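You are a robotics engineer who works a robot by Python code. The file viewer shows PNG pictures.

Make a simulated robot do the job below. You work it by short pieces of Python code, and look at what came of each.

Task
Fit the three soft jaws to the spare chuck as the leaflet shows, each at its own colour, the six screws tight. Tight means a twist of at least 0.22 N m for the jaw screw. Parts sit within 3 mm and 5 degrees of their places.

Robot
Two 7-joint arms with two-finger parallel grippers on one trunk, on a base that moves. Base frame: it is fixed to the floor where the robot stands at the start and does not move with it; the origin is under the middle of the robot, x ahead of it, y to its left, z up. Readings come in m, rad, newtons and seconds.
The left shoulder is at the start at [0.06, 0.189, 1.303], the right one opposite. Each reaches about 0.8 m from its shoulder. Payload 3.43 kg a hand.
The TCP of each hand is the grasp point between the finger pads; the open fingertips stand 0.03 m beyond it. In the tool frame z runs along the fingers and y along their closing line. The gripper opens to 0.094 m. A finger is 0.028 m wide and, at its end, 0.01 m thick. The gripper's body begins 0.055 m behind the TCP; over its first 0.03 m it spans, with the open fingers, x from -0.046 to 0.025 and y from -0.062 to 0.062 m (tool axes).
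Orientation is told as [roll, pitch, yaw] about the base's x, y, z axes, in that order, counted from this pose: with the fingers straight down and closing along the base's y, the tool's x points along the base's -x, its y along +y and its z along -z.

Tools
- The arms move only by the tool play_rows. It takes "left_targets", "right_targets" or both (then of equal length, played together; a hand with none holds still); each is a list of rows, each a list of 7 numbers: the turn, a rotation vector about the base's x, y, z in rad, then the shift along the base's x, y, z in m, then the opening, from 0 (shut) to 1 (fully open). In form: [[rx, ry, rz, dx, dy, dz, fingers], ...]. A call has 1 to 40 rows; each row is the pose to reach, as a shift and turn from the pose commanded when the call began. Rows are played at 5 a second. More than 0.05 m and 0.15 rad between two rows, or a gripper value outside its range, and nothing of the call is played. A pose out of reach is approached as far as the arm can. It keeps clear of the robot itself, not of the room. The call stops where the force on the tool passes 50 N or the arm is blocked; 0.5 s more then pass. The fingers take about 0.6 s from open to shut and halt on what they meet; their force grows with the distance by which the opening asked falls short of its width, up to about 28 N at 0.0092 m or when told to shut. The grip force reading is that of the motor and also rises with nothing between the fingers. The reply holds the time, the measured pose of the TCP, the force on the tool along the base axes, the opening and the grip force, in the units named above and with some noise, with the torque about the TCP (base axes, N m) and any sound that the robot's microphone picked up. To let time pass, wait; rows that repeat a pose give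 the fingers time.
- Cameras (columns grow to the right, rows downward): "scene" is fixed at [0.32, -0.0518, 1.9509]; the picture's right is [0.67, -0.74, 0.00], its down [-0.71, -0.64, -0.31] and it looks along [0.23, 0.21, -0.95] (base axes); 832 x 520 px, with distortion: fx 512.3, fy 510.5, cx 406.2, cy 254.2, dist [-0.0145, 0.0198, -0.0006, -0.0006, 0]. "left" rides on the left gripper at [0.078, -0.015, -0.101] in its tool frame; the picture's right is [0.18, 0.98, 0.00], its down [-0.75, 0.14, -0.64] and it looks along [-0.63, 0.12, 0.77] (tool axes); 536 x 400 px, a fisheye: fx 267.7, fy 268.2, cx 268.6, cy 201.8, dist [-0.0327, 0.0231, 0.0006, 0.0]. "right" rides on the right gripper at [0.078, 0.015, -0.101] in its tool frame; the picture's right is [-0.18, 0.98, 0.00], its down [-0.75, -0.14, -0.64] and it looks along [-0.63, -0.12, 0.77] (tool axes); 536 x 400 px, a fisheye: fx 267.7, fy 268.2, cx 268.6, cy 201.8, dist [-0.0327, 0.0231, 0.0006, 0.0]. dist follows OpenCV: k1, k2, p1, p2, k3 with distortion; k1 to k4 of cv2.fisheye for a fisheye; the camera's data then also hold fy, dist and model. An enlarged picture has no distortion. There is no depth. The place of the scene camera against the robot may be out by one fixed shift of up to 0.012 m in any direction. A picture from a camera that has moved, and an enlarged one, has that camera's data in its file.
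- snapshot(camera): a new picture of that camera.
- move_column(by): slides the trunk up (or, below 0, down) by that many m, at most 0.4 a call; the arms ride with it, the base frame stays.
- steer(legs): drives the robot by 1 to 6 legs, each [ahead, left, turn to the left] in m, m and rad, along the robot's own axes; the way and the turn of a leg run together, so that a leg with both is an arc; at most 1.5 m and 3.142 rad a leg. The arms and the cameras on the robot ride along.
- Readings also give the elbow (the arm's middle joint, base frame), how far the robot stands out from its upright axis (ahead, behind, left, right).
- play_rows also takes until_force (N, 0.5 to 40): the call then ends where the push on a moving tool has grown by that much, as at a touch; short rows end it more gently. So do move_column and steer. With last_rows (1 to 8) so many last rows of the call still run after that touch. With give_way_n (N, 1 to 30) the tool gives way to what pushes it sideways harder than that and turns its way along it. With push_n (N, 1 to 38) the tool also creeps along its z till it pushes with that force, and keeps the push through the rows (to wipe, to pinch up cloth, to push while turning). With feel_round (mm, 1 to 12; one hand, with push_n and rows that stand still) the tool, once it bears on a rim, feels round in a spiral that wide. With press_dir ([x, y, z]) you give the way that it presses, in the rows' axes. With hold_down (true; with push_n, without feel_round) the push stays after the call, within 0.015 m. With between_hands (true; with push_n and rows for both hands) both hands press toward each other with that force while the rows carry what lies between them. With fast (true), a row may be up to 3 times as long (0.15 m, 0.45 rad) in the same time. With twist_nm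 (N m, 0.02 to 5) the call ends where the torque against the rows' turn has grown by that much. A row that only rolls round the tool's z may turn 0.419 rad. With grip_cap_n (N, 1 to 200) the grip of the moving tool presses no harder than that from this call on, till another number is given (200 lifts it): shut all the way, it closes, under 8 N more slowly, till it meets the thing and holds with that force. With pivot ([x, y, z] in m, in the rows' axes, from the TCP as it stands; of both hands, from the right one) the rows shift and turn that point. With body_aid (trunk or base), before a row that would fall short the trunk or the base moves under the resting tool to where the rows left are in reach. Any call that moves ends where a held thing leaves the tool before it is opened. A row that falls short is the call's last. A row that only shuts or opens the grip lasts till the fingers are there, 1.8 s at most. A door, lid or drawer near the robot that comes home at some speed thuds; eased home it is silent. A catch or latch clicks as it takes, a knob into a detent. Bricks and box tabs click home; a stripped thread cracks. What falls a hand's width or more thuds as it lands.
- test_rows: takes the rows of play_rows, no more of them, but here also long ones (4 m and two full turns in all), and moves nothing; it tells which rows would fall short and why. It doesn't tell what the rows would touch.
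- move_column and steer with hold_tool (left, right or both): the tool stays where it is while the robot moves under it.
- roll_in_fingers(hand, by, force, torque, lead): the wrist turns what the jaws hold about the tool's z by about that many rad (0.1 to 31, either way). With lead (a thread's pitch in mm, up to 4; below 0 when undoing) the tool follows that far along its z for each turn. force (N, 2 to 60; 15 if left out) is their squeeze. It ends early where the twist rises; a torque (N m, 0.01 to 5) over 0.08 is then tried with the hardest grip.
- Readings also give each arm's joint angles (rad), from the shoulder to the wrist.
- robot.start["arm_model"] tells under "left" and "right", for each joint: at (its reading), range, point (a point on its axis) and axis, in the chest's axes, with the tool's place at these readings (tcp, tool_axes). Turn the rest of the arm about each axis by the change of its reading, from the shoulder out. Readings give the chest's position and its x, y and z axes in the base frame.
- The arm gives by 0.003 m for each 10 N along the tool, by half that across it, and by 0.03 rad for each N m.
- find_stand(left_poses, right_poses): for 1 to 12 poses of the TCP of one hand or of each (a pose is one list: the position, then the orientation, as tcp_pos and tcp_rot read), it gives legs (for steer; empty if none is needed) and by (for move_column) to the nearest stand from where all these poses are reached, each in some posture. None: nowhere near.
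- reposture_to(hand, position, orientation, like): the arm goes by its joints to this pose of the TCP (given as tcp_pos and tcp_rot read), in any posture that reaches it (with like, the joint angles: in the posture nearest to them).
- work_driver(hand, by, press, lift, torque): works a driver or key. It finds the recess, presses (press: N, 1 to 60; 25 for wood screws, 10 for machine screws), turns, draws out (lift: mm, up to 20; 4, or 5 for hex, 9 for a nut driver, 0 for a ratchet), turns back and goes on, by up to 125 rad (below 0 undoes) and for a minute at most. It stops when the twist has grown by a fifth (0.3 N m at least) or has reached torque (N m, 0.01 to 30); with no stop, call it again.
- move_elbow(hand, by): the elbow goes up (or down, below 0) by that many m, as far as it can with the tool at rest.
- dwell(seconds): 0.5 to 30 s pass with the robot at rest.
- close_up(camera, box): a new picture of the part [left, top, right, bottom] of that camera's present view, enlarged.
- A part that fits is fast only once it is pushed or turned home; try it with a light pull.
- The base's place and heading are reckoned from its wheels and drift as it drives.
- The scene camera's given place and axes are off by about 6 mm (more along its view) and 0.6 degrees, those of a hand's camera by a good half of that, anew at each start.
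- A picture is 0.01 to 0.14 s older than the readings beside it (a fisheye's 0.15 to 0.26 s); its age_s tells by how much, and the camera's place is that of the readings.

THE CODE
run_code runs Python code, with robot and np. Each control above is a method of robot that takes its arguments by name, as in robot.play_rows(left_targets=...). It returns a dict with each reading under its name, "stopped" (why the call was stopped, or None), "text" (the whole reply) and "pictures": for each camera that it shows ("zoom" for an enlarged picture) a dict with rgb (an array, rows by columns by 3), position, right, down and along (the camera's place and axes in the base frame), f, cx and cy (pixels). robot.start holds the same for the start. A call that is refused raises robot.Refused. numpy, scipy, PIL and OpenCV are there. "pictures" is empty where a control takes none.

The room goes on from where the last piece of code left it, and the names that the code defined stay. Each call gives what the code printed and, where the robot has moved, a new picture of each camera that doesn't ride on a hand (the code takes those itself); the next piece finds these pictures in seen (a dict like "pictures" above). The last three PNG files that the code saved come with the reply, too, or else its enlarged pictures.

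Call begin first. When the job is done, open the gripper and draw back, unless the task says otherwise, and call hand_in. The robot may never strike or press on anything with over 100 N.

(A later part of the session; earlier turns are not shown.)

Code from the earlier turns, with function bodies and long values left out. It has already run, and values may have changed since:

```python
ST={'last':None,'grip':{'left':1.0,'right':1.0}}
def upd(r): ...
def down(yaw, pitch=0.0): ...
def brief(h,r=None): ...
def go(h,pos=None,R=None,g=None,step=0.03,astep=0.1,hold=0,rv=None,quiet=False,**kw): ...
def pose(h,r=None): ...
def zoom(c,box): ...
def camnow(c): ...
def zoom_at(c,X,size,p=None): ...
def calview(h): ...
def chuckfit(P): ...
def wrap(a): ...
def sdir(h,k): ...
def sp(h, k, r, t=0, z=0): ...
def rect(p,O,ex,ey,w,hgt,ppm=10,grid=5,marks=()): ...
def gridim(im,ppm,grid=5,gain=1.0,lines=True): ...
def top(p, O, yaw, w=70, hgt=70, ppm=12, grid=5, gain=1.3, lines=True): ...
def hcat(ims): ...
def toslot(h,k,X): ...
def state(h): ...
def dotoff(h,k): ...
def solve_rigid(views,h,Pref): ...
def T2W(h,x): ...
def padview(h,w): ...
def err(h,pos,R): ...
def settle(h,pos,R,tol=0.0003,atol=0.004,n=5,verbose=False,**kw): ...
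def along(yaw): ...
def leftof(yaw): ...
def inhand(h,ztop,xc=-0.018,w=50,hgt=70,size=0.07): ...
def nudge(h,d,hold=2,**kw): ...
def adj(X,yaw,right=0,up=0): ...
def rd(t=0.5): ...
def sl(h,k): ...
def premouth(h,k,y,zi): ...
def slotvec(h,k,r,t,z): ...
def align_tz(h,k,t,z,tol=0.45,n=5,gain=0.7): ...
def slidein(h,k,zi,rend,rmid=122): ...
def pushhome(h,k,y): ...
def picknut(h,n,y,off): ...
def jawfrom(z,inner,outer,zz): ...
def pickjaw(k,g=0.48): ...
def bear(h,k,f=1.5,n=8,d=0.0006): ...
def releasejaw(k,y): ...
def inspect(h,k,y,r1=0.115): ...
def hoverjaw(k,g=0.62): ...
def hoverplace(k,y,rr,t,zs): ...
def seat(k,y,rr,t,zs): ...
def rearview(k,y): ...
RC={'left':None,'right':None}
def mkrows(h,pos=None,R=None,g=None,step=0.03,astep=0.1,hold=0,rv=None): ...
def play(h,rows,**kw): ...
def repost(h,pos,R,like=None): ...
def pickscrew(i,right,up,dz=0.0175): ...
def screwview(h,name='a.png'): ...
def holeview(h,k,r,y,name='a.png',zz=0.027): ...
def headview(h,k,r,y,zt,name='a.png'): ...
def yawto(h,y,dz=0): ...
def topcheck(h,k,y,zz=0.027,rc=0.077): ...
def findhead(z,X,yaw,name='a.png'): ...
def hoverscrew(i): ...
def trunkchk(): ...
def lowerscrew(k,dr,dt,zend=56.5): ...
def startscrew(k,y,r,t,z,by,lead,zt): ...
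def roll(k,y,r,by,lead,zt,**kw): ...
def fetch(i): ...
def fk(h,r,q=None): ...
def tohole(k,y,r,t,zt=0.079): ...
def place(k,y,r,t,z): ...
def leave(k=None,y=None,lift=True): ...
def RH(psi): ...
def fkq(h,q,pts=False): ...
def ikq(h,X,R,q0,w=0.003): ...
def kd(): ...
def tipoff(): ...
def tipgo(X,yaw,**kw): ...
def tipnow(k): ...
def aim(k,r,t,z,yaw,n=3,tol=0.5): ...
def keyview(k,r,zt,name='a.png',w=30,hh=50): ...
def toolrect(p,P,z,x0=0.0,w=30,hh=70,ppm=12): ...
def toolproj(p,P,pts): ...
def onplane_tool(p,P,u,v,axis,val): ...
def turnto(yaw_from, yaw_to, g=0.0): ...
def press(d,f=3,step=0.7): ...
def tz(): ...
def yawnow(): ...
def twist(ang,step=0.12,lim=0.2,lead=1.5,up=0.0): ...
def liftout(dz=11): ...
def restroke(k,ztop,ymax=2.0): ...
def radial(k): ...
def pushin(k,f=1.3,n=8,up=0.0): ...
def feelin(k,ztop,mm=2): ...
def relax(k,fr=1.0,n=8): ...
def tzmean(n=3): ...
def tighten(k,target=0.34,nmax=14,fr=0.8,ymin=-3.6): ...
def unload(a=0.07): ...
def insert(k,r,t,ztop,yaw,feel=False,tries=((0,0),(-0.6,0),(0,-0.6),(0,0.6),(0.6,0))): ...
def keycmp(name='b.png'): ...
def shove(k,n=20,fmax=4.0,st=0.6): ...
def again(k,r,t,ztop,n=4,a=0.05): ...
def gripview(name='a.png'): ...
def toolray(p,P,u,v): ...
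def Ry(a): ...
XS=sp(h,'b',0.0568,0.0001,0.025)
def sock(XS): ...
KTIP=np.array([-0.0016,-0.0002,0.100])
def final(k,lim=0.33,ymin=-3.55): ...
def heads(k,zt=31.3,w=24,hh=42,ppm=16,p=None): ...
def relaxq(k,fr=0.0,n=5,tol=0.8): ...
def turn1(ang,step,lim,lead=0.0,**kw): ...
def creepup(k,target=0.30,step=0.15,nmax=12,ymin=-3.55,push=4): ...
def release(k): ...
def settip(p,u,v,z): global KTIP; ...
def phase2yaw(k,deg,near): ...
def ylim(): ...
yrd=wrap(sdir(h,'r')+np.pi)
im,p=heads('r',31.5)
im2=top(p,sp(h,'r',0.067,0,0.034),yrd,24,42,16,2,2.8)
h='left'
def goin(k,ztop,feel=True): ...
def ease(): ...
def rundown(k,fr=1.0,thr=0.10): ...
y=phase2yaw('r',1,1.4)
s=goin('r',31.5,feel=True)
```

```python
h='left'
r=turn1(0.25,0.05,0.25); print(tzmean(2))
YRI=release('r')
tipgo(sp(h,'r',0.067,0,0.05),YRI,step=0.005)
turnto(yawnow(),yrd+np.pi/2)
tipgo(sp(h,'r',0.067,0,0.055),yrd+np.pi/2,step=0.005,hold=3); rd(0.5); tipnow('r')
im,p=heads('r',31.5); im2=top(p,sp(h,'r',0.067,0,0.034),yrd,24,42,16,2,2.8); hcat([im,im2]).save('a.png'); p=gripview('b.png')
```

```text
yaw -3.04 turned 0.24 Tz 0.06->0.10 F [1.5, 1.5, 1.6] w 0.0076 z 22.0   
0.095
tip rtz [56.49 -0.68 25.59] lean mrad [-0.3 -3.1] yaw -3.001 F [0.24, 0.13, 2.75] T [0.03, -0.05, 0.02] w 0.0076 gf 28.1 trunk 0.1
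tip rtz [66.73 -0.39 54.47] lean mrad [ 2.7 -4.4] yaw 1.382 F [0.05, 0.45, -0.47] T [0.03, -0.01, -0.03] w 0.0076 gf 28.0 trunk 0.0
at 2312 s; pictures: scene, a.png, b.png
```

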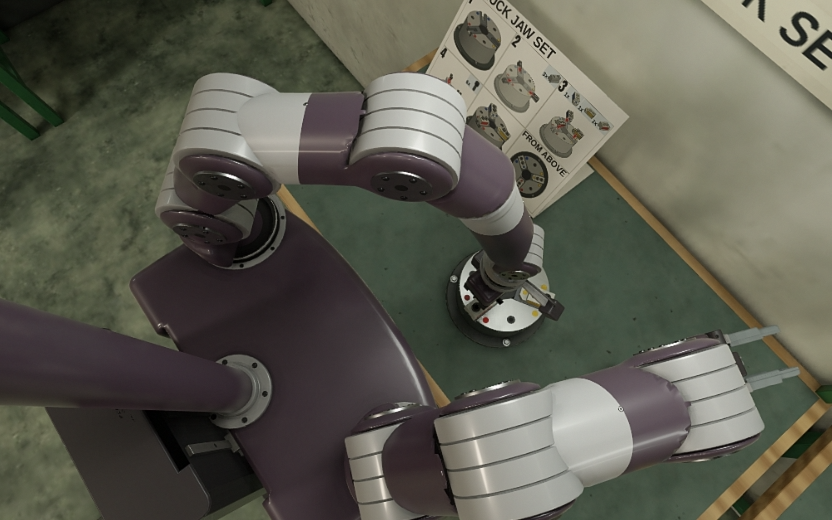

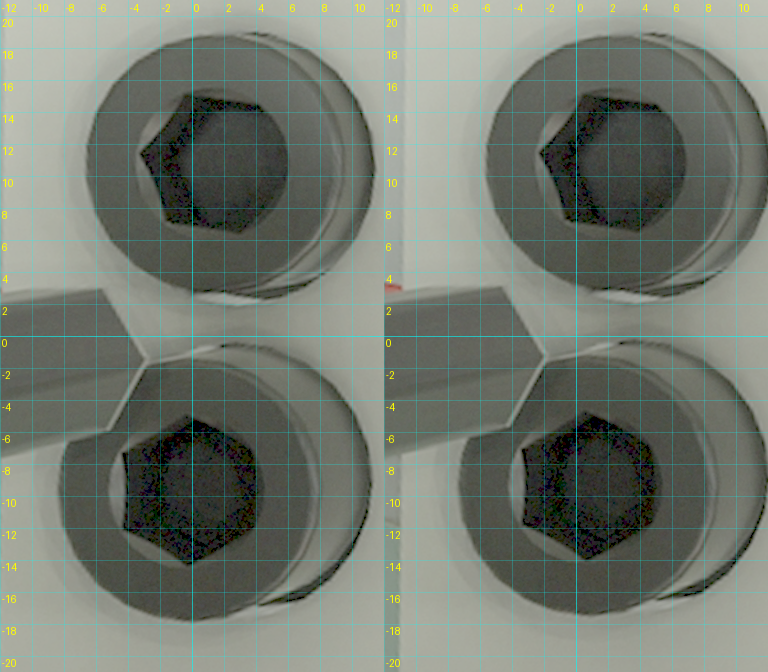

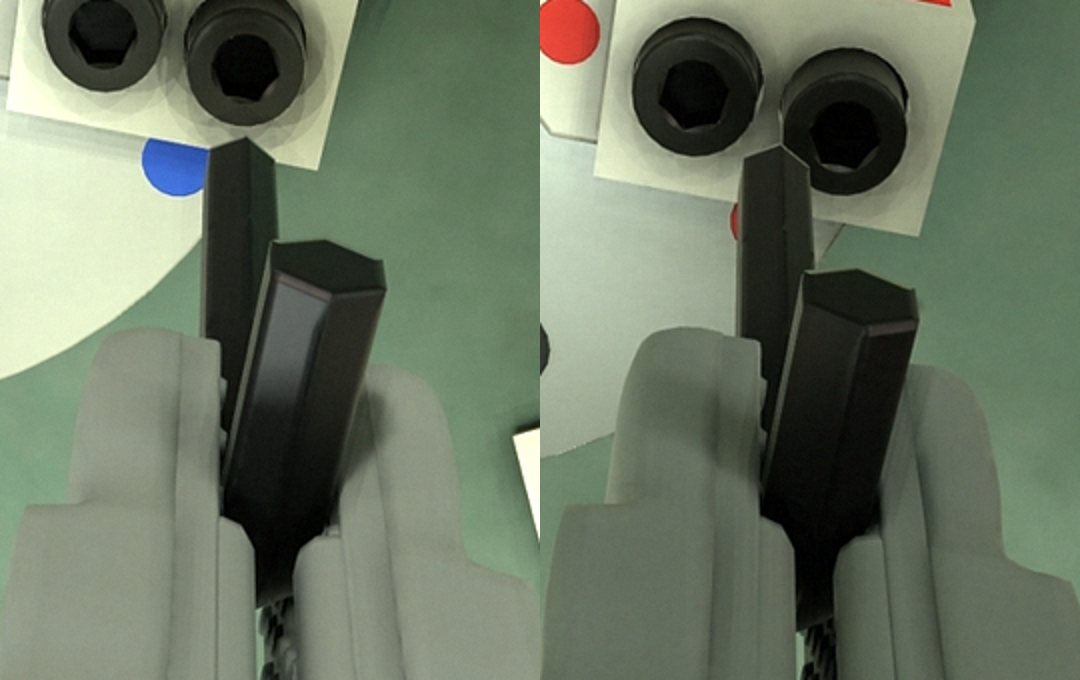

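```python
h='left'
def strokes(k,r,t,ztop,y,nmax=4):
    for i in range(nmax):
        turnto(yawnow(),y)
        aim(k,r,t,ztop+2.5,y)
        s=goin(k,ztop,feel=True)
        if s is None: return None,y,ztop
        ease(); relaxq(k,0.0); y0=yawnow()
        ok=rundown(k,fr=0.0)
        ztop=max(31.0,ztop-1.5*(y0-yawnow())/(2*np.pi))
        if ok: return True,yawnow(),ztop
        ye=release(k)+0.02
        y=ye+np.floor((ylim()[1]+0.04-ye)/(np.pi/3))*np.pi/3
    return False,y,ztop
res=strokes('r',76.4,-0.6,35.3,phase2yaw('r',30,1.9),nmax=2); print(res)
```

```text
tip rtz [76.12 -0.55 38.12] lean mrad [ 1.  -1.9] yaw 1.908 F [-0.13, -0.51, -0.51] T [-0.03, 0.03, -0.01] w 0.0076 gf 28.1 trunk 0.0
tip rtz [75.81 -0.14 30.13] lean mrad [0.6 1.2] yaw 1.907 F [-0.34, 1.36, -0.71] T [0.12, 0.02, 0.03] w 0.0076 gf 27.9 trunk -1.0
  IN
yaw 1.20 turned 0.71 Tz 0.01->0.03 F [-0.1, 0.6, 3.1] w 0.0076 z 25.3   
yaw 0.50 turned 0.70 Tz -0.02->0.01 F [-1.0, -2.6, -0.6] w 0.0076 z 26.2   
yaw -0.20 turned 0.71 Tz 0.03->0.02 F [-1.0, -0.6, 2.7] w 0.0076 z 26.0   
yaw -0.89 turned 0.70 Tz 0.01->0.01 F [0.4, 1.2, 2.5] w 0.0076 z 25.7   
yaw -1.60 turned 0.71 Tz 0.03->0.02 F [-0.3, 1.0, 1.2] w 0.0076 z 25.2   
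yaw -2.30 turned 0.70 Tz 0.01->0.00 F [-0.2, 1.8, 3.4] w 0.0076 z 25.0   
yaw -3.00 turned 0.70 Tz 0.03->0.01 F [0.4, 0.2, 3.3] w 0.0076 z 25.6   
yaw -3.70 turned 0.70 Tz 0.02->-0.01 F [-0.2, 0.8, 2.4] w 0.0076 z 24.1   
yaw -3.91 turned 0.21 Tz 0.00->0.02 F [1.2, 0.2, 2.8] w 0.0076 z 24.0   
tip rtz [77.6   0.69 28.78] lean mrad [-1.2  4.8] yaw 2.375 F [0.22, 0.6, 3.36] T [0.02, -0.06, 0.03] w 0.0076 gf 27.8 trunk -0.9
tip rtz [76.47 -0.42 35.97] lean mrad [ 3.1 -0.6] yaw 1.357 F [0.24, -0.03, -0.47] T [-0.01, -0.01, 0.02] w 0.0076 gf 27.7 trunk -1.0
tip rtz [75.59 -0.25 33.44] lean mrad [ 3.6 -1.5] yaw 1.357 F [0.06, -0.36, -0.21] T [0.0, 0.02, 0.01] w 0.0076 gf 27.9 trunk 0.0
tip rtz [75.99 -0.24 32.78] lean mrad [ 0.9 -7.2] yaw 1.348 F [-0.76, -0.1, 5.2] T [-0.03, 0.06, -0.02] w 0.0076 gf 28.4 trunk 0.1
  feel: stopped in row 3 (left hand): it sank and bears again, or is held from two sides; the commanded pose is now the measured one [0.0002, 0.0022, -0.0058] 2408.7
tip rtz [75.67  1.7  27.21] lean mrad [ 8.4 -8.1] yaw 1.346 F [-0.44, 0.64, -0.57] T [0.06, 0.05, -0.04] w 0.0076 gf 27.7 trunk -1.8
  IN by feel
yaw 0.65 turned 0.69 Tz -0.04->0.03 F [-0.2, -1.1, -1.4] w 0.0076 z 24.4   
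yaw -0.06 turned 0.71 Tz 0.00->0.00 F [-0.5, -2.0, -0.4] w 0.0076 z 23.6   
yaw -0.75 turned 0.70 Tz 0.03->0.00 F [-0.6, 0.2, -0.3] w 0.0076 z 23.1   
yaw -1.45 turned 0.70 Tz 0.01->0.00 F [-2.7, -1.1, 2.7] w 0.0076 z 24.2   
yaw -2.16 turned 0.70 Tz 0.02->0.01 F [-0.5, -0.3, 2.3] w 0.0076 z 24.0   
yaw -2.85 turned 0.70 Tz -0.02->0.01 F [0.7, -0.4, -0.2] w 0.0076 z 23.3   
yaw -3.56 turned 0.71 Tz 0.02->0.03 F [0.0, 1.9, 3.1] w 0.0076 z 23.8   
yaw -3.97 turned 0.41 Tz 0.01->0.02 F [0.3, 0.8, 2.6] w 0.0076 z 24.0   
tip rtz [77.19  1.12 27.86] lean mrad [13.2  6.3] yaw 2.316 F [-0.51, 0.64, 2.59] T [0.09, 0.02, 0.01] w 0.0076 gf 28.6 trunk 1.2
(False, np.float64(1.2890019706470444), np.float64(32.64377717860897))
at 2449 s; pictures: scene
```

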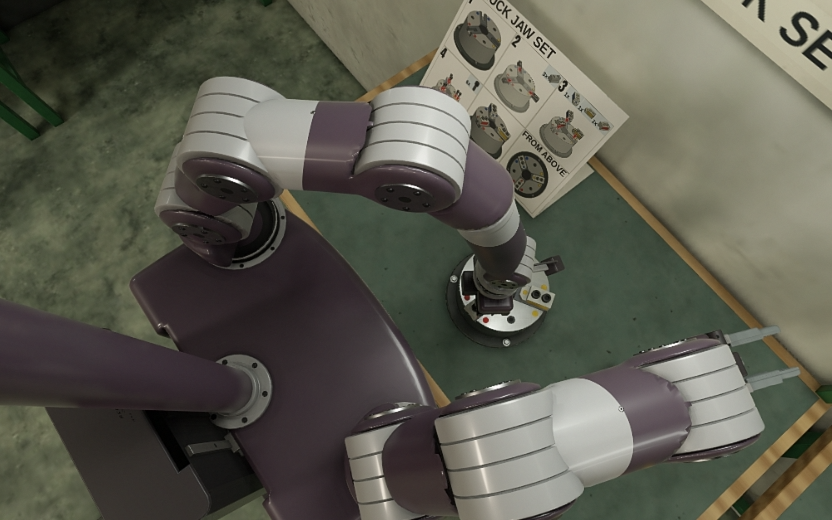

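```python
h='left'
res=strokes('r',76.3,0.4,32.5,res[1],nmax=2); print(res)
im,p=heads('r',31.5); im.save('a.png')
```

```text
tip rtz [76.89  1.59 34.69] lean mrad [-3.5 -3.8] yaw 1.297 F [-0.3, -0.1, -0.23] T [0.01, 0.0, 0.0] w 0.0076 gf 27.8 trunk 1.1
tip rtz [77.93  0.52 33.86] lean mrad [-4.  -2.9] yaw 1.296 F [0.13, -0.06, 0.83] T [0.02, 0.0, -0.02] w 0.0076 gf 27.6 trunk 1.2
tip rtz [76.3  -1.01 34.36] lean mrad [-3.3 -2.8] yaw 1.294 F [-0.02, 0.46, 5.2] T [0.07, 0.04, 0.01] w 0.0076 gf 28.1 trunk 1.2
  feel: stopped in row 3 (left hand): it sank and bears again, or is held from two sides; the commanded pose is now the measured one [0.0022, -0.0004, -0.0057] 2481.8
tip rtz [74.71 -0.13 26.78] lean mrad [-8.4  6.1] yaw 1.294 F [-0.41, 0.77, -0.19] T [0.07, 0.04, -0.03] w 0.0076 gf 27.8 trunk 1.1
  IN by feel
yaw 0.60 turned 0.70 Tz -0.03->-0.02 F [-1.1, 0.1, 2.3] w 0.0076 z 23.4   
yaw -0.11 turned 0.70 Tz 0.02->0.01 F [-1.7, -1.3, 2.2] w 0.0076 z 21.9   
yaw -0.80 turned 0.70 Tz 0.03->0.02 F [0.8, 0.2, 1.2] w 0.0076 z 22.6   
yaw -1.51 turned 0.71 Tz 0.03->0.00 F [-1.3, -0.6, -0.7] w 0.0076 z 22.9   
yaw -2.20 turned 0.69 Tz 0.04->0.00 F [-0.5, 0.9, -0.3] w 0.0076 z 21.9   
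yaw -2.91 turned 0.71 Tz 0.01->0.06 F [0.2, 1.6, 3.5] w 0.0076 z 22.1   
yaw -3.60 turned 0.69 Tz 0.03->0.16 F [2.1, -0.2, 1.5] w 0.0076 z 22.2   
   bites 0.145
(True, np.float64(-3.6044835750510114), np.float64(31.330609136442458))
at 2517 s; pictures: scene, a.png
```

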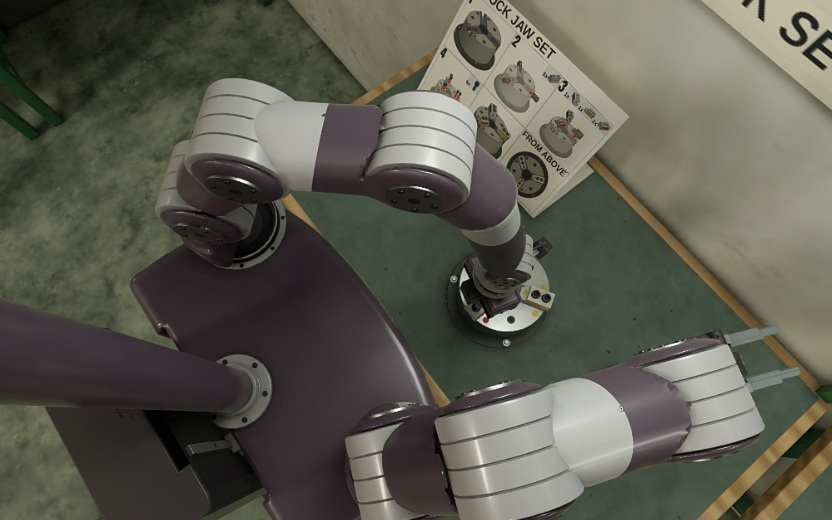

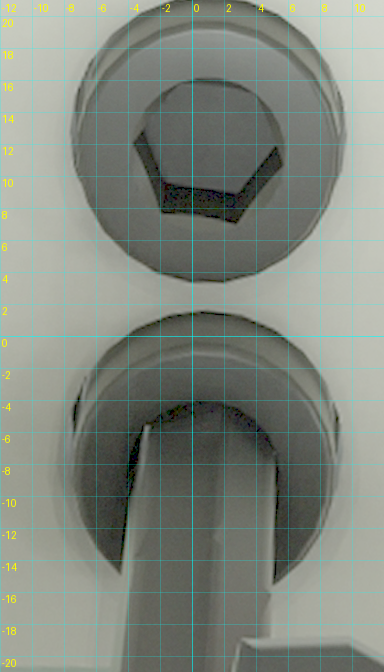

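```python
h='left'
YRO=release('r')
def creepup(k,target=0.30,nmax=16,push=3):
    hist=[]; t=0
    for i in range(nmax):
        step=0.3 if (t<0.17 and i>0) else (0.18 if t<0.25 else 0.12)
        if yawnow()-ylim()[0]<step: return False,hist
        r=turn1(step,0.05,1.0,**({'push_n':push} if push else {}))
        rd(0.5); t=tzmean(2) if tz()>0.2 else tz(); hist.append(round(t,2))
        if t>=target: return True,hist
        if ST['last']['left_gripper_width']>0.0088: print('key twisting'); return None,hist
        Fr,Ft=radial(k)
        if np.hypot(Fr,Ft)>2.5: relaxq(k,0.0,n=2)
    return False,hist
def dotight(k,r,t,ztop,y,target=0.32):
    turnto(yawnow(),y)
    aim(k,r,t,ztop+2.5,y)
    s=goin(k,ztop,feel=True)
    if s is None: return None
    relaxq(k,0.0)
    ok,hist=creepup(k,target); print(ok,hist)
    return release(k)
def lookover(k,name='a.png'):
    yk=wrap(sdir('left',k)+np.pi); y0=yawnow()
    cands=[yk+np.pi/2+n*np.pi for n in (-2,-1,0,1)]; lo,hi=ylim(); y=min([c for c in cands if lo<c<hi],key=lambda c:abs(c-y0))
    tipgo(sp('left',k,0.067,0,0.055),y0,step=0.005); turnto(y0,y)
    tipgo(sp('left',k,0.067,0,0.055),y,step=0.005,hold=3); rd(0.5)
    im,p=heads(k,31.3); im.save(name); return gripview('b.png')
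YRI=dotight('r',56.3,-0.5,31.3,phase2yaw('r',52,0.2))
p=lookover('r')
```

```text
tip rtz [77.84 -0.11 26.87] lean mrad [-5.3 -8.8] yaw 2.726 F [0.3, 0.2, 3.29] T [0.01, -0.01, 0.03] w 0.0076 gf 28.0 trunk 1.2
tip rtz [56.   -0.28 35.47] lean mrad [-1.7 -2.6] yaw 0.193 F [-0.24, 0.18, -0.15] T [-0.03, -0.03, -0.03] w 0.0076 gf 27.7 trunk 1.1
tip rtz [57.54  0.62 31.  ] lean mrad [-2.7 -0.9] yaw 0.192 F [0.18, -0.32, -0.57] T [0.02, 0.0, 0.0] w 0.0076 gf 28.4 trunk 1.1
tip rtz [56.65 -0.36 32.98] lean mrad [ 2.1 -3.9] yaw 0.194 F [0.13, -0.5, 5.83] T [-0.07, -0.01, 0.0] w 0.0076 gf 28.0 trunk 1.2
  feel: stopped in row 3 (left hand): it sank and bears again, or is held from two sides; the commanded pose is now the measured one [0.0015, 0.0008, -0.0058] 2553.8
tip rtz [55.88 -0.4  25.24] lean mrad [ -2.3 -16.6] yaw 0.194 F [-0.51, -1.02, -0.14] T [-0.11, 0.06, 0.02] w 0.0076 gf 27.8 trunk 1.1
  IN by feel
yaw 0.02 turned 0.18 Tz 0.00->0.09 F [1.0, 1.5, 1.5] w 0.0076 z 22.2   
yaw -0.28 turned 0.30 Tz 0.07->0.11 F [-1.2, -0.2, 2.8] w 0.0076 z 23.1   
yaw -0.58 turned 0.30 Tz 0.10->0.15 F [-2.9, -0.7, 2.7] w 0.0076 z 23.1   
yaw -0.76 turned 0.18 Tz 0.11->0.17 F [1.9, -0.4, 3.4] w 0.0077 z 21.5   
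yaw -0.94 turned 0.18 Tz 0.18->0.22 F [1.1, -1.2, 2.4] w 0.0077 z 21.4   
yaw -1.11 turned 0.18 Tz 0.20->0.32 F [-0.9, -0.1, 3.5] w 0.0077 z 21.4   
yaw -1.23 turned 0.12 Tz 0.29->0.33 F [-1.1, 0.8, 3.3] w 0.0077 z 21.1   
yaw -1.36 turned 0.12 Tz 0.27->0.28 F [-0.3, 0.2, 3.2] w 0.0077 z 21.1   
yaw -1.53 turned 0.18 Tz 0.23->0.31 F [-1.3, 0.6, 3.2] w 0.008 z 21.0   
yaw -1.72 turned 0.18 Tz 0.24->0.22 F [1.7, -0.1, 1.9] w 0.0073 z 21.0   
yaw -1.90 turned 0.18 Tz 0.17->0.25 F [2.3, 1.5, 0.4] w 0.0077 z 21.0   
yaw -2.07 turned 0.16 Tz 0.20->0.60 F [-4.6, 2.6, 8.0] w 0.0099 z 21.7   
True [0.07, 0.1, 0.19, 0.2, 0.2, 0.29, 0.28, 0.23, 0.23, 0.19, 0.2, 0.51]
tip rtz [57.29  0.12 24.38] lean mrad [-12.3   5.6] yaw -1.883 F [0.1, 0.07, 3.11] T [0.0, 0.04, 0.07] w 0.0075 gf 28.0 trunk -1.1
LIFT STOP stopped in row 2 (left hand): the force on the tool changed by as much as was asked; the commanded pose now lies on the row's line, as far along as the tool got
at 2617 s; pictures: scene, a.png, b.png
```

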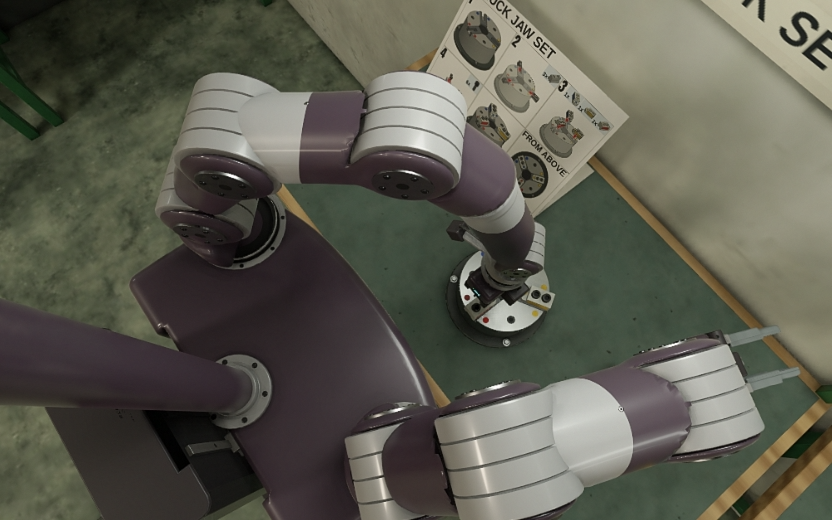

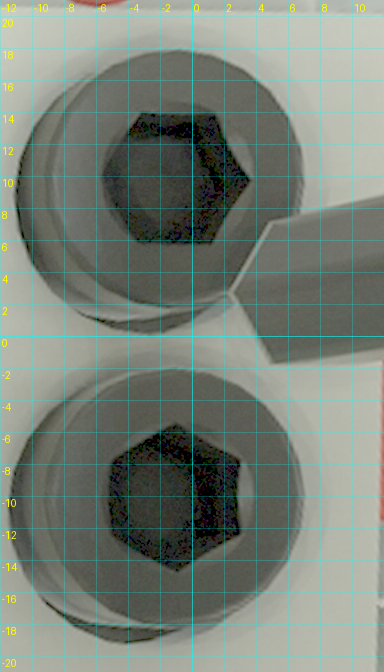

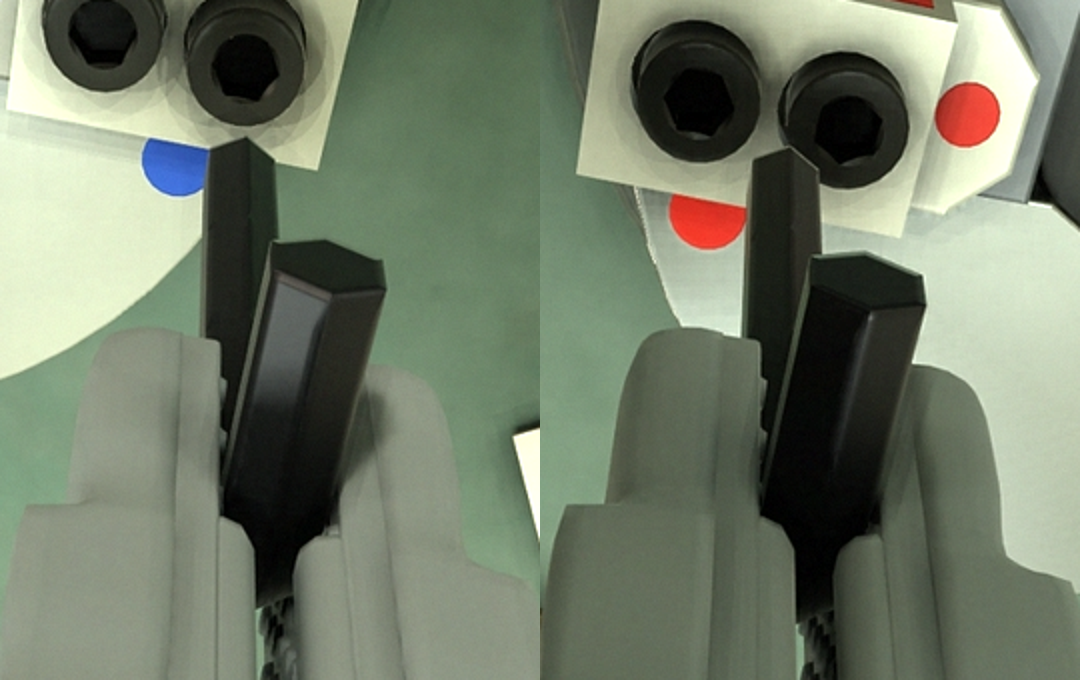

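```python
h='left'
settip(p,790,148,99.0); KTIP[0]-=0.0005
def release(k):
    for i in range(10):
        if tz()<0.04 and ST['last']['left_gripper_width']<0.0081: break
        play('left',[[0,0,0.02,0,0,0,0.0]]+[[0,0,0.04,0,0,0,0.0]]*2); rd(0.5)
    relaxq(k,0.0); y=yawnow(); tipnow(k)
    for i in range(3):
        r=liftout(13)
        if not r['stopped']: break
        play('left',[[0,0,0.015,0,0,0,0.0]]+[[0,0,0.03,0,0,0,0.0]]*2); rd(0.5); relaxq(k,0.0)
    return y
def creepup(k,target=0.30,nmax=18,push=3):
    hist=[]; t=0; tm=0
    for i in range(nmax):
        step=0.25 if (tm<0.15 and i>0) else (0.15 if tm<0.24 else 0.1)
        if yawnow()-ylim()[0]<step: return False,hist
        r=turn1(step,0.05,1.0,**({'push_n':push} if push else {})); t1=tz()
        rd(0.5); t=tzmean(2) if tz()>0.2 else tz(); hist.append(round(t,2)); tm=max(t,tm)
        if t>=target: return True,hist
        if ST['last']['left_gripper_width']>0.0088: print('key twisting'); return None,hist
        Fr,Ft=radial(k)
        if np.hypot(Fr,Ft)>2.5: relaxq(k,0.0,n=2)
    return False,hist
YRO=dotight('r',76.6,0.0,31.3,phase2yaw('r',30,-0.2),target=0.33)
p=lookover('r')
```

```text
KTIP [-0.5433  0.4682 99.    ]
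tip rtz [77.47  0.9  32.68] lean mrad [-3.2 -4.8] yaw -0.195 F [0.19, -0.11, 0.01] T [0.03, 0.01, 0.01] w 0.0075 gf 28.1 trunk -1.2
tip rtz [76.74  1.24 31.63] lean mrad [-2.6 -5.5] yaw -0.195 F [0.29, 0.35, -0.36] T [-0.01, -0.01, 0.02] w 0.0075 gf 27.9 trunk -2.2
tip rtz [78.3   0.81 30.71] lean mrad [-2.2  0.5] yaw -0.193 F [-0.95, 0.13, 3.47] T [0.04, 0.21, 0.02] w 0.0075 gf 27.8 trunk -2.1
  feel: None [0.0001, -0.0019, -0.0003] 2657.1
tip rtz [77.92 -0.74 30.84] lean mrad [-4.4  4.9] yaw -0.198 F [-0.93, 0.75, 4.46] T [0.06, 0.04, -0.01] w 0.0076 gf 27.7 trunk -2.1
  not in
at 2668 s; pictures: scene, a.png, b.png
```

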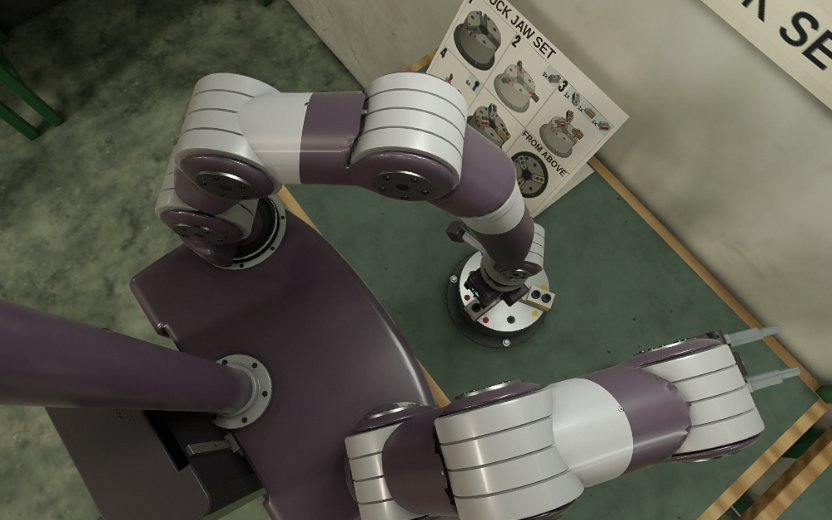

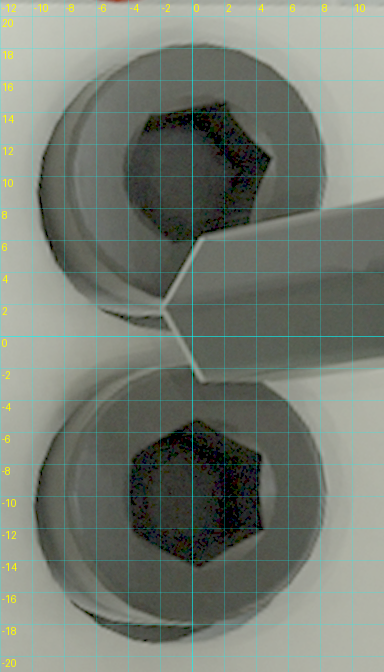

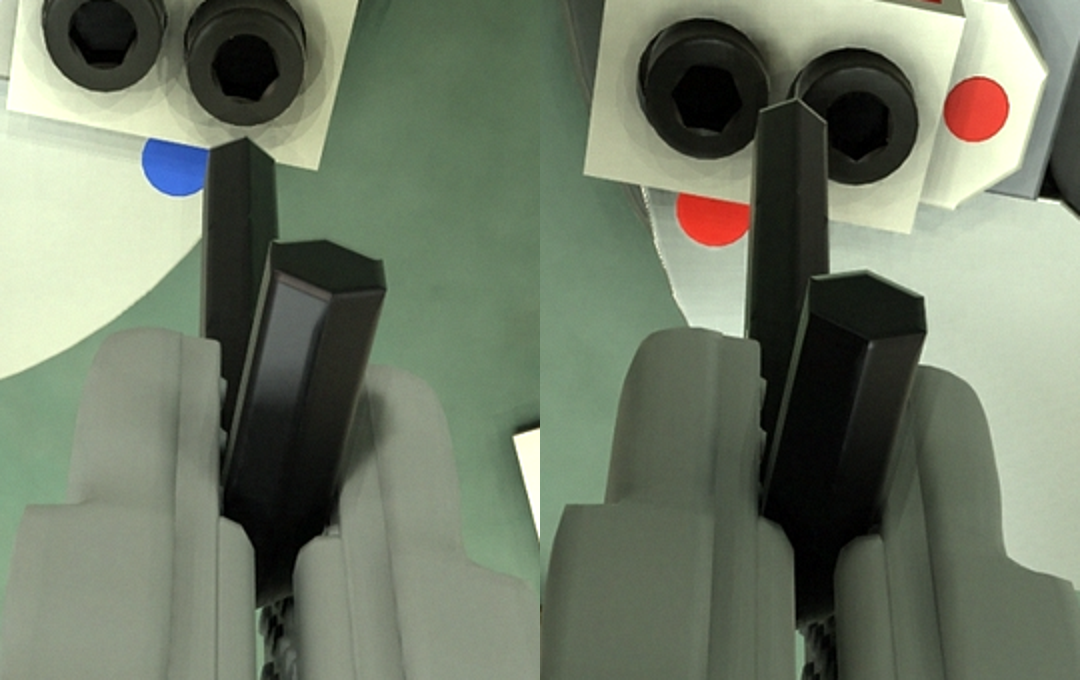

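```python
h='left'
def keypose(p,tipuv,cornuv):
    P=pose('left')
    o,d=toolray(p,P,(tipuv[0]-540)/2+130,tipuv[1]/2+60); o2,d2=toolray(p,P,(cornuv[0]-540)/2+130,cornuv[1]/2+60)
    out=[]
    for zt in (97.0,98.0,99.0,100.0):
        X=o+d*(zt-o[2])/d[2]
        best=None
        for th in np.linspace(-0.15,0.15,301):   # th>0: tip toward +x
            ax=np.array([np.sin(th),np.cos(th)]); pe=np.array([np.cos(th),-np.sin(th)])
            tip=np.array([X[0],zt])-4.6*pe; c=tip-94.6*ax+31.1*pe
            Y=o2+d2*(c[1]-o2[2])/d2[2]; e=abs(Y[0]-c[0])
            if best is None or e<best[0]: best=(e,th,tip,tip-94.6*ax,X[1])
        print('zt',zt,'tilt %.3f'%best[1],'tip',np.round(best[2],1),'top',np.round(best[3],1),'y %.1f'%best[4]); out.append(best)
    return out
o=keypose(p,(796,98),(870,343))
```

```text
zt 97.0 tilt 0.074 tip [ 6.2 97.3] top [-0.8  3. ] y -0.1
zt 98.0 tilt 0.076 tip [ 5.8 98.3] top [-1.3  4. ] y -0.1
zt 99.0 tilt 0.077 tip [ 5.5 99.4] top [-1.8  5. ] y 0.0
zt 100.0 tilt 0.078 tip [  5.1 100.4] top [-2.2  6. ] y 0.1
at 2668 s; pictures: none, as the robot has not moved
```

```python
h='left'
KTILT=0.076; KTIP=np.array([0.0053,0.0,0.0983])
def tipgo(X,yaw,**kw):
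    R=down(yaw)@Ry(-KTILT); return go('left',X-R@KTIP,R,g=0.0,**kw)
def yawnow():
    R=pose('left')[1]; y=np.arctan2(-R[0,1],R[1,1]); j=ST['last']['left_joint angles']
    ref=j[6]-j[0]-1.17+(-0.0)
    ref=j[6]+j[0]*(-1)*(-1)*0-0  if False else j[6]+j[0]-0.195
    return y+2*np.pi*np.round((ref-y)/(2*np.pi))
print(yawnow(),ST['last']['left_joint angles'])
j=ST['last']['left_joint angles']; print(j[6]-j[0]-0.195, j[6]+j[0]-0.195)
```

```text
-1.7626068245689748 [-0.784, 0.496, 0.637, 1.595, 0.003, 0.412, -0.784]
-0.195 -1.7630000000000001
at 2668 s; pictures: none, as the robot has not moved
```

```python
h='left'
y=phase2yaw('r',30,-1.3); print(y)
tipgo(sp(h,'r',0.0768,0,0.045),y,step=0.005,astep=0.08)
aim('r',76.7,0.0,34.0,y)
p=keyview('r',77,31.3,'a.png',26,30)
```

```text
-1.2379008634959798
tip rtz [76.27 -0.13 34.11] lean mrad [ 24.9 -78.6] yaw -1.234 F [0.04, -0.48, -0.27] T [0.0, -0.06, 0.02] w 0.0076 gf 27.3 trunk -2.3
at 2681 s; pictures: scene, a.png
```

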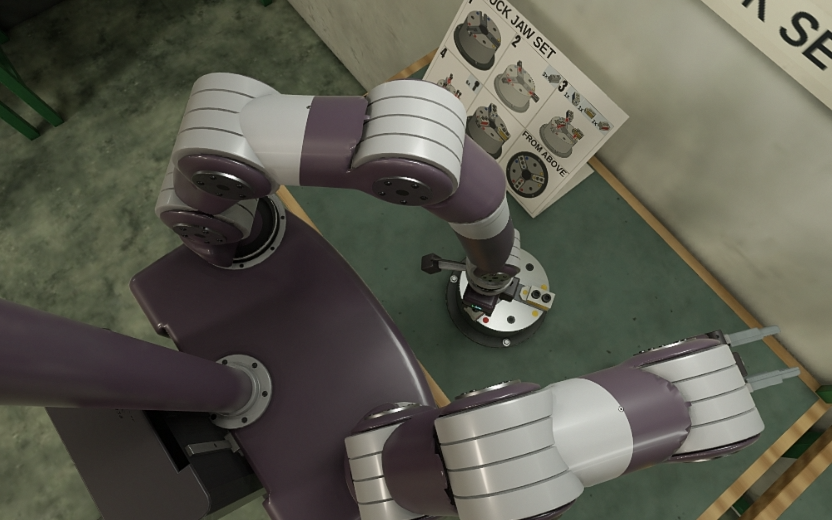

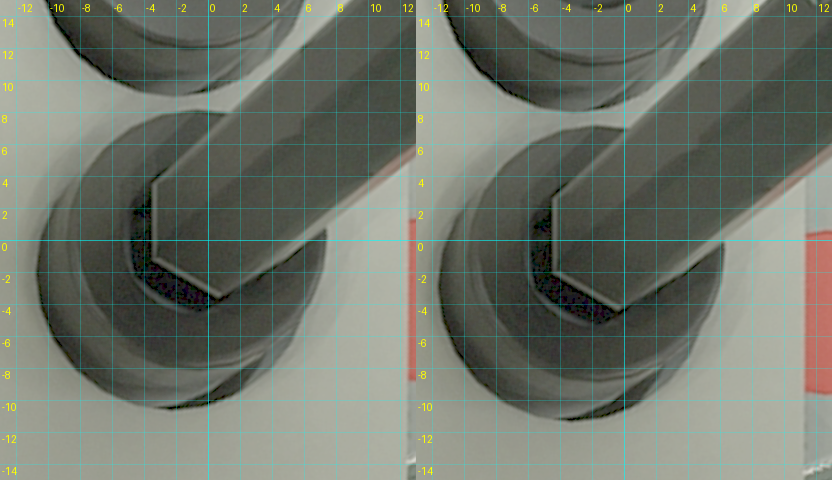

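```python
h='left'
rr=press(12,4,0.5); rd(0.5); s=tipnow('r')
if s[2]>27:
    p=keyview('r',77,31.3,'a.png',26,30)
```

```text
tip rtz [76.19 -0.57 25.02] lean mrad [ 24.5 -79.3] yaw -1.236 F [-0.77, 0.3, 0.58] T [-0.01, 0.09, 0.01] w 0.0076 gf 28.2 trunk -1.2
at 2692 s; pictures: scene
```

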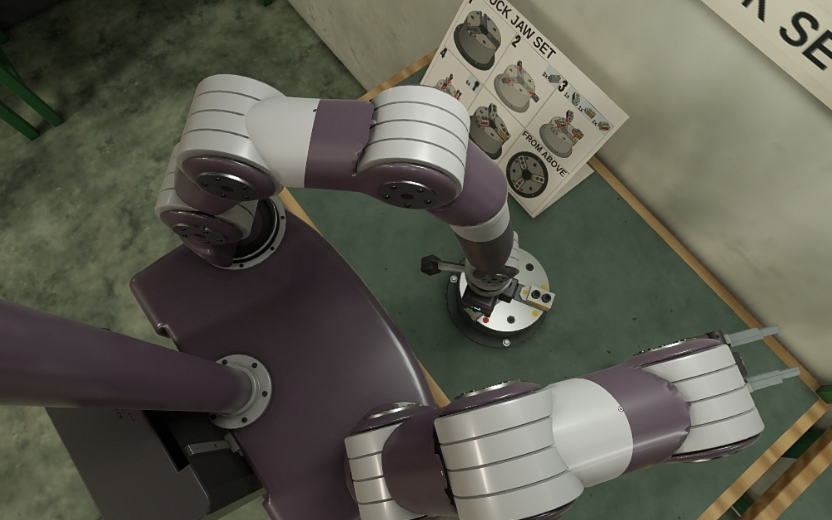

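```python
h='left'
def reseat_open(zt=0.0993):
    global XS,YRS
    XS=T2W('left',KTIP); YRS=yawnow()
    r=play('left',[[0,0,0,0,0,0,0.16]]*4)
    R2=down(YRS)@Ry(-0.077); KT2=np.array([-0.001,0,zt])
    go('left',XS-R2@KT2,R2,g=0.16,step=0.002,astep=0.02,hold=3); rd(1.0)
    sock(XS); return gripview('a.png')
p=reseat_open()
```

```text
socket in tool [-1.51  0.64 98.93] lean [0.0739 0.0011 0.9973]
at 2703 s; pictures: scene, a.png
```

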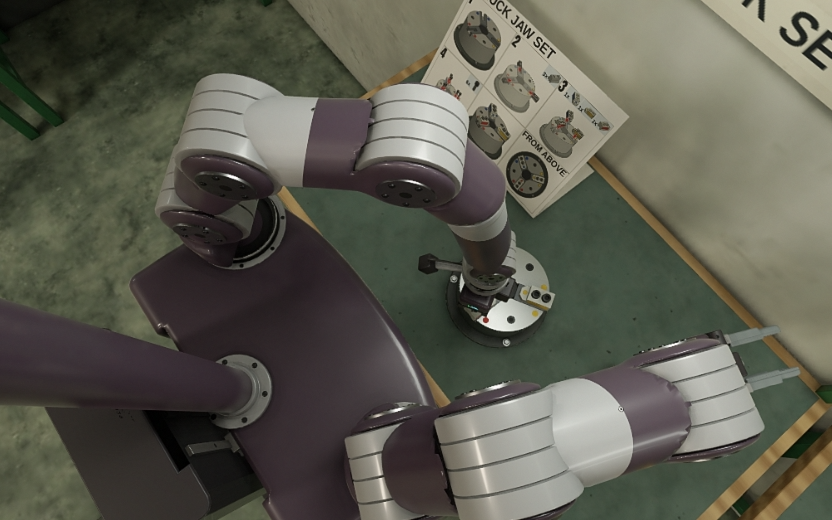

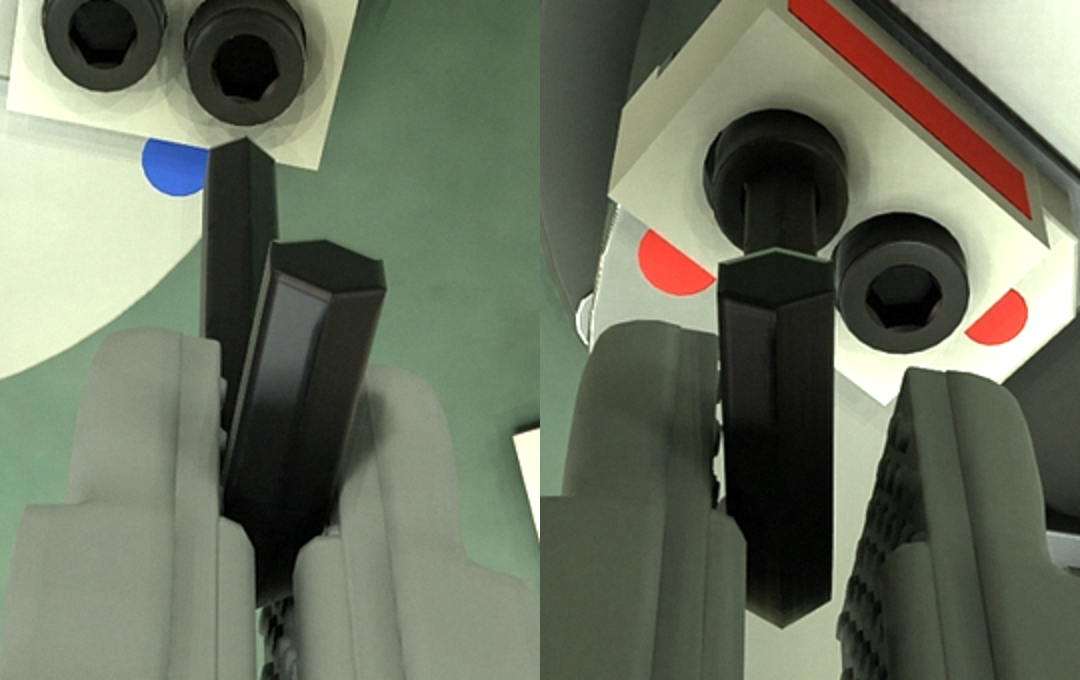

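```python
h='left'
def reseat_close(zt=0.0993):
    global KTIP,KTILT
    r=play('left',[[0,0,0,0,0,0,g] for g in (0.125,0.125,0.09,0.09,0.05,0.05,0.0,0.0,0.0,0.0)],grip_cap_n=200); brief('left')
    KTILT=0.0; KTIP=np.array([-0.0013,0,zt])
    X=T2W('left',KTIP)
    go('left',X-down(YRS)@KTIP,down(YRS),g=0.0,step=0.002,astep=0.02,hold=3); brief('left')
    return gripview('a.png')
p=reseat_close(); relaxq('r'); tipnow('r')
```

```text
left pos [ 0.5542 -0.0281  1.0965] rot [-0.001 -0.075 -1.242] F [-0.4, -0.8, 1.7] [0.4, -0.41, 0.2] T [-0.06, 0.03, 0.03] w 0.0075 gf 21.2 stop None
left pos [ 0.5559 -0.0349  1.095 ] rot [ 0.001 -0.003 -1.239] F [0.6, 1.3, -0.1] [0.21, 0.11, 0.15] T [-0.02, -0.02, -0.01] w 0.0075 gf 21.2 stop None
tip rtz [76.44 -0.16 24.99] lean mrad [ 2.4 -1. ] yaw -1.240 F [0.21, 0.11, 0.15] T [-0.02, -0.02, -0.01] w 0.0075 gf 21.2 trunk -1.3
at 2713 s; pictures: scene, a.png
```

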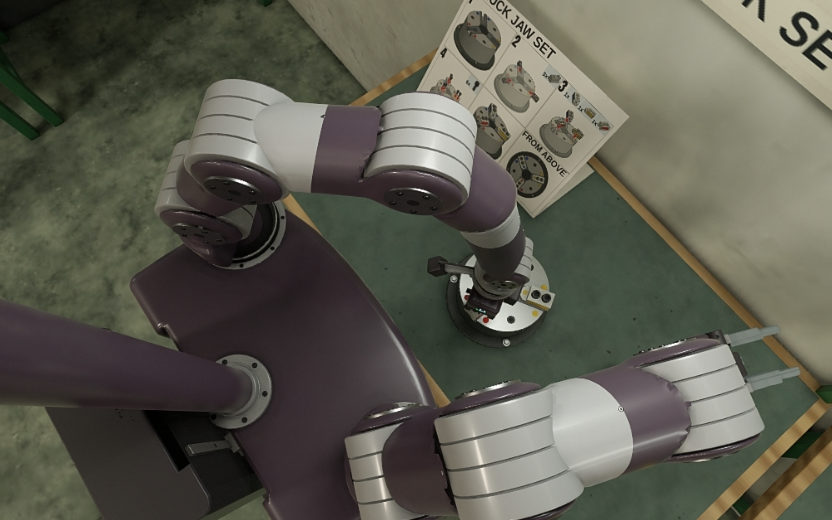

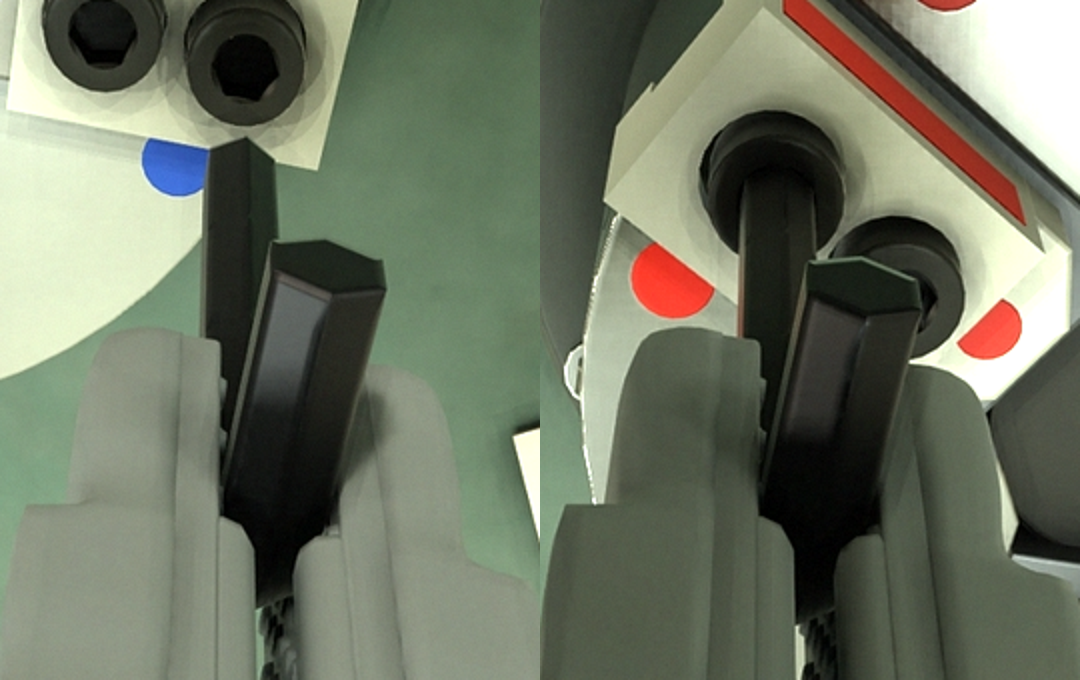

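```python
h='left'
X=T2W('left',KTIP); R2=down(YRS)@Ry(-0.077)
go('left',X-R2@KTIP,R2,g=0.0,step=0.002,astep=0.02,hold=2); brief(h)
r=play('left',[[0,0,0,0,0,0,0.14]]*3); brief(h)
def reseat_close(zt=0.0993):
    global KTIP,KTILT
    r=play('left',[[0,0,0,0,0,0,0.0]]*5,grip_cap_n=200); brief('left')
    KTILT=0.0; KTIP=np.array([-0.0013,0,zt])
    X=T2W('left',KTIP)
    go('left',X-down(YRS)@KTIP,down(YRS),g=0.0,step=0.002,astep=0.02,hold=3); brief('left')
    return gripview('a.png')
p=reseat_close(); relaxq('r'); tipnow('r')
```

```text
left pos [ 0.5538 -0.0288  1.0966] rot [-0.001 -0.08  -1.237] F [0.9, -1.6, -0.3] [0.45, -1.61, 0.48] T [-0.11, -0.03, 0.01] w 0.0075 gf 20.9 stop None
left pos [ 0.5549 -0.0278  1.0957] rot [-0.001 -0.078 -1.236] F [0.3, 0.3, 0.5] [0.12, -0.22, -0.33] T [-0.02, -0.03, 0.0] w 0.0134 gf 0.0 stop None
left pos [ 0.5549 -0.0282  1.0953] rot [ 0.    -0.078 -1.236] F [1.6, -1.9, 0.2] [0.58, -0.56, 0.53] T [-0.15, -0.03, 0.05] w 0.0076 gf 27.7 stop None
left pos [ 0.5574 -0.0356  1.0963] rot [ 0.001  0.004 -1.233] F [1.2, 1.9, 1.1] [1.48, 0.23, -0.34] T [0.1, -0.07, 0.0] w 0.0076 gf 28.3 stop None
tip rtz [76.18 -0.31 25.53] lean mrad [-3.8  0.8] yaw -1.231 F [-0.64, -0.37, 0.2] T [0.01, 0.09, 0.03] w 0.0076 gf 28.2 trunk -1.3
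at 2728 s; pictures: scene, a.png
```

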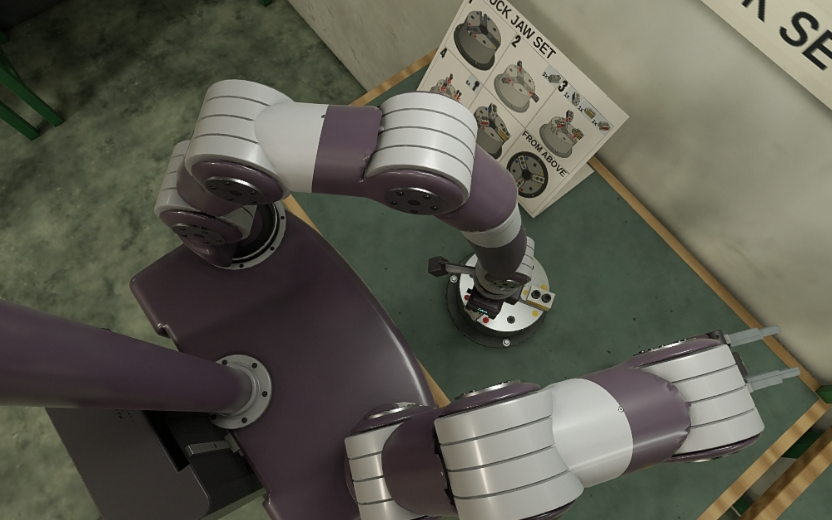

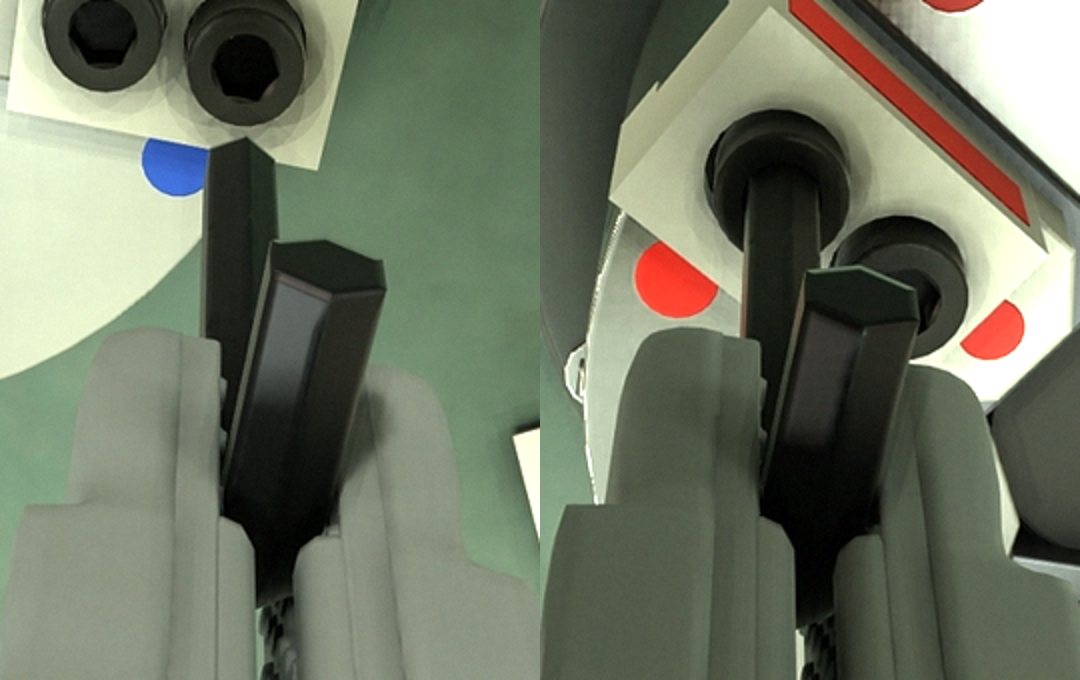

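```python
h='left'
KTIP=np.array([-0.0010,0.0002,0.0990])
ok,hist=creepup('r',0.33); print(ok,hist)
YRO=release('r')
p=lookover('r')
```

```text
yaw -1.38 turned 0.15 Tz 0.03->0.03 F [0.9, 0.5, 1.9] w 0.0076 z 23.0   
yaw -1.63 turned 0.25 Tz 0.02->0.09 F [0.8, 1.5, 2.3] w 0.0076 z 23.3   
yaw -1.88 turned 0.25 Tz 0.11->0.12 F [-0.1, 0.5, 1.9] w 0.0076 z 23.2   
yaw -2.13 turned 0.25 Tz 0.10->0.15 F [1.3, 0.5, -0.7] w 0.0077 z 23.2   
yaw -2.38 turned 0.24 Tz 0.08->0.19 F [1.3, -1.2, 1.3] w 0.0077 z 23.2   
yaw -2.53 turned 0.15 Tz 0.15->0.20 F [-0.1, -2.9, -3.4] w 0.0077 z 22.6   
yaw -2.67 turned 0.14 Tz 0.24->0.23 F [0.7, -2.8, -3.7] w 0.0077 z 22.7   
yaw -2.78 turned 0.11 Tz 0.23->0.28 F [0.6, -2.3, -9.7] w 0.0077 z 22.8   
yaw -2.88 turned 0.10 Tz 0.26->0.32 F [3.2, -0.1, 3.6] w 0.0077 z 20.8   
True [0.02, 0.11, 0.1, 0.08, 0.15, 0.23, 0.27, 0.3, 0.33]
tip rtz [75.91 -0.64 24.36] lean mrad [-2.3  1.9] yaw -2.811 F [-0.45, -0.3, 1.12] T [-0.03, 0.09, -0.01] w 0.0072 gf 27.6 trunk 0.4
LIFT STOP stopped in row 2 (left hand): the force on the tool changed by as much as was asked; the commanded pose now lies on the row's line, as far along as the tool got
at 2784 s; pictures: scene, a.png, b.png
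```

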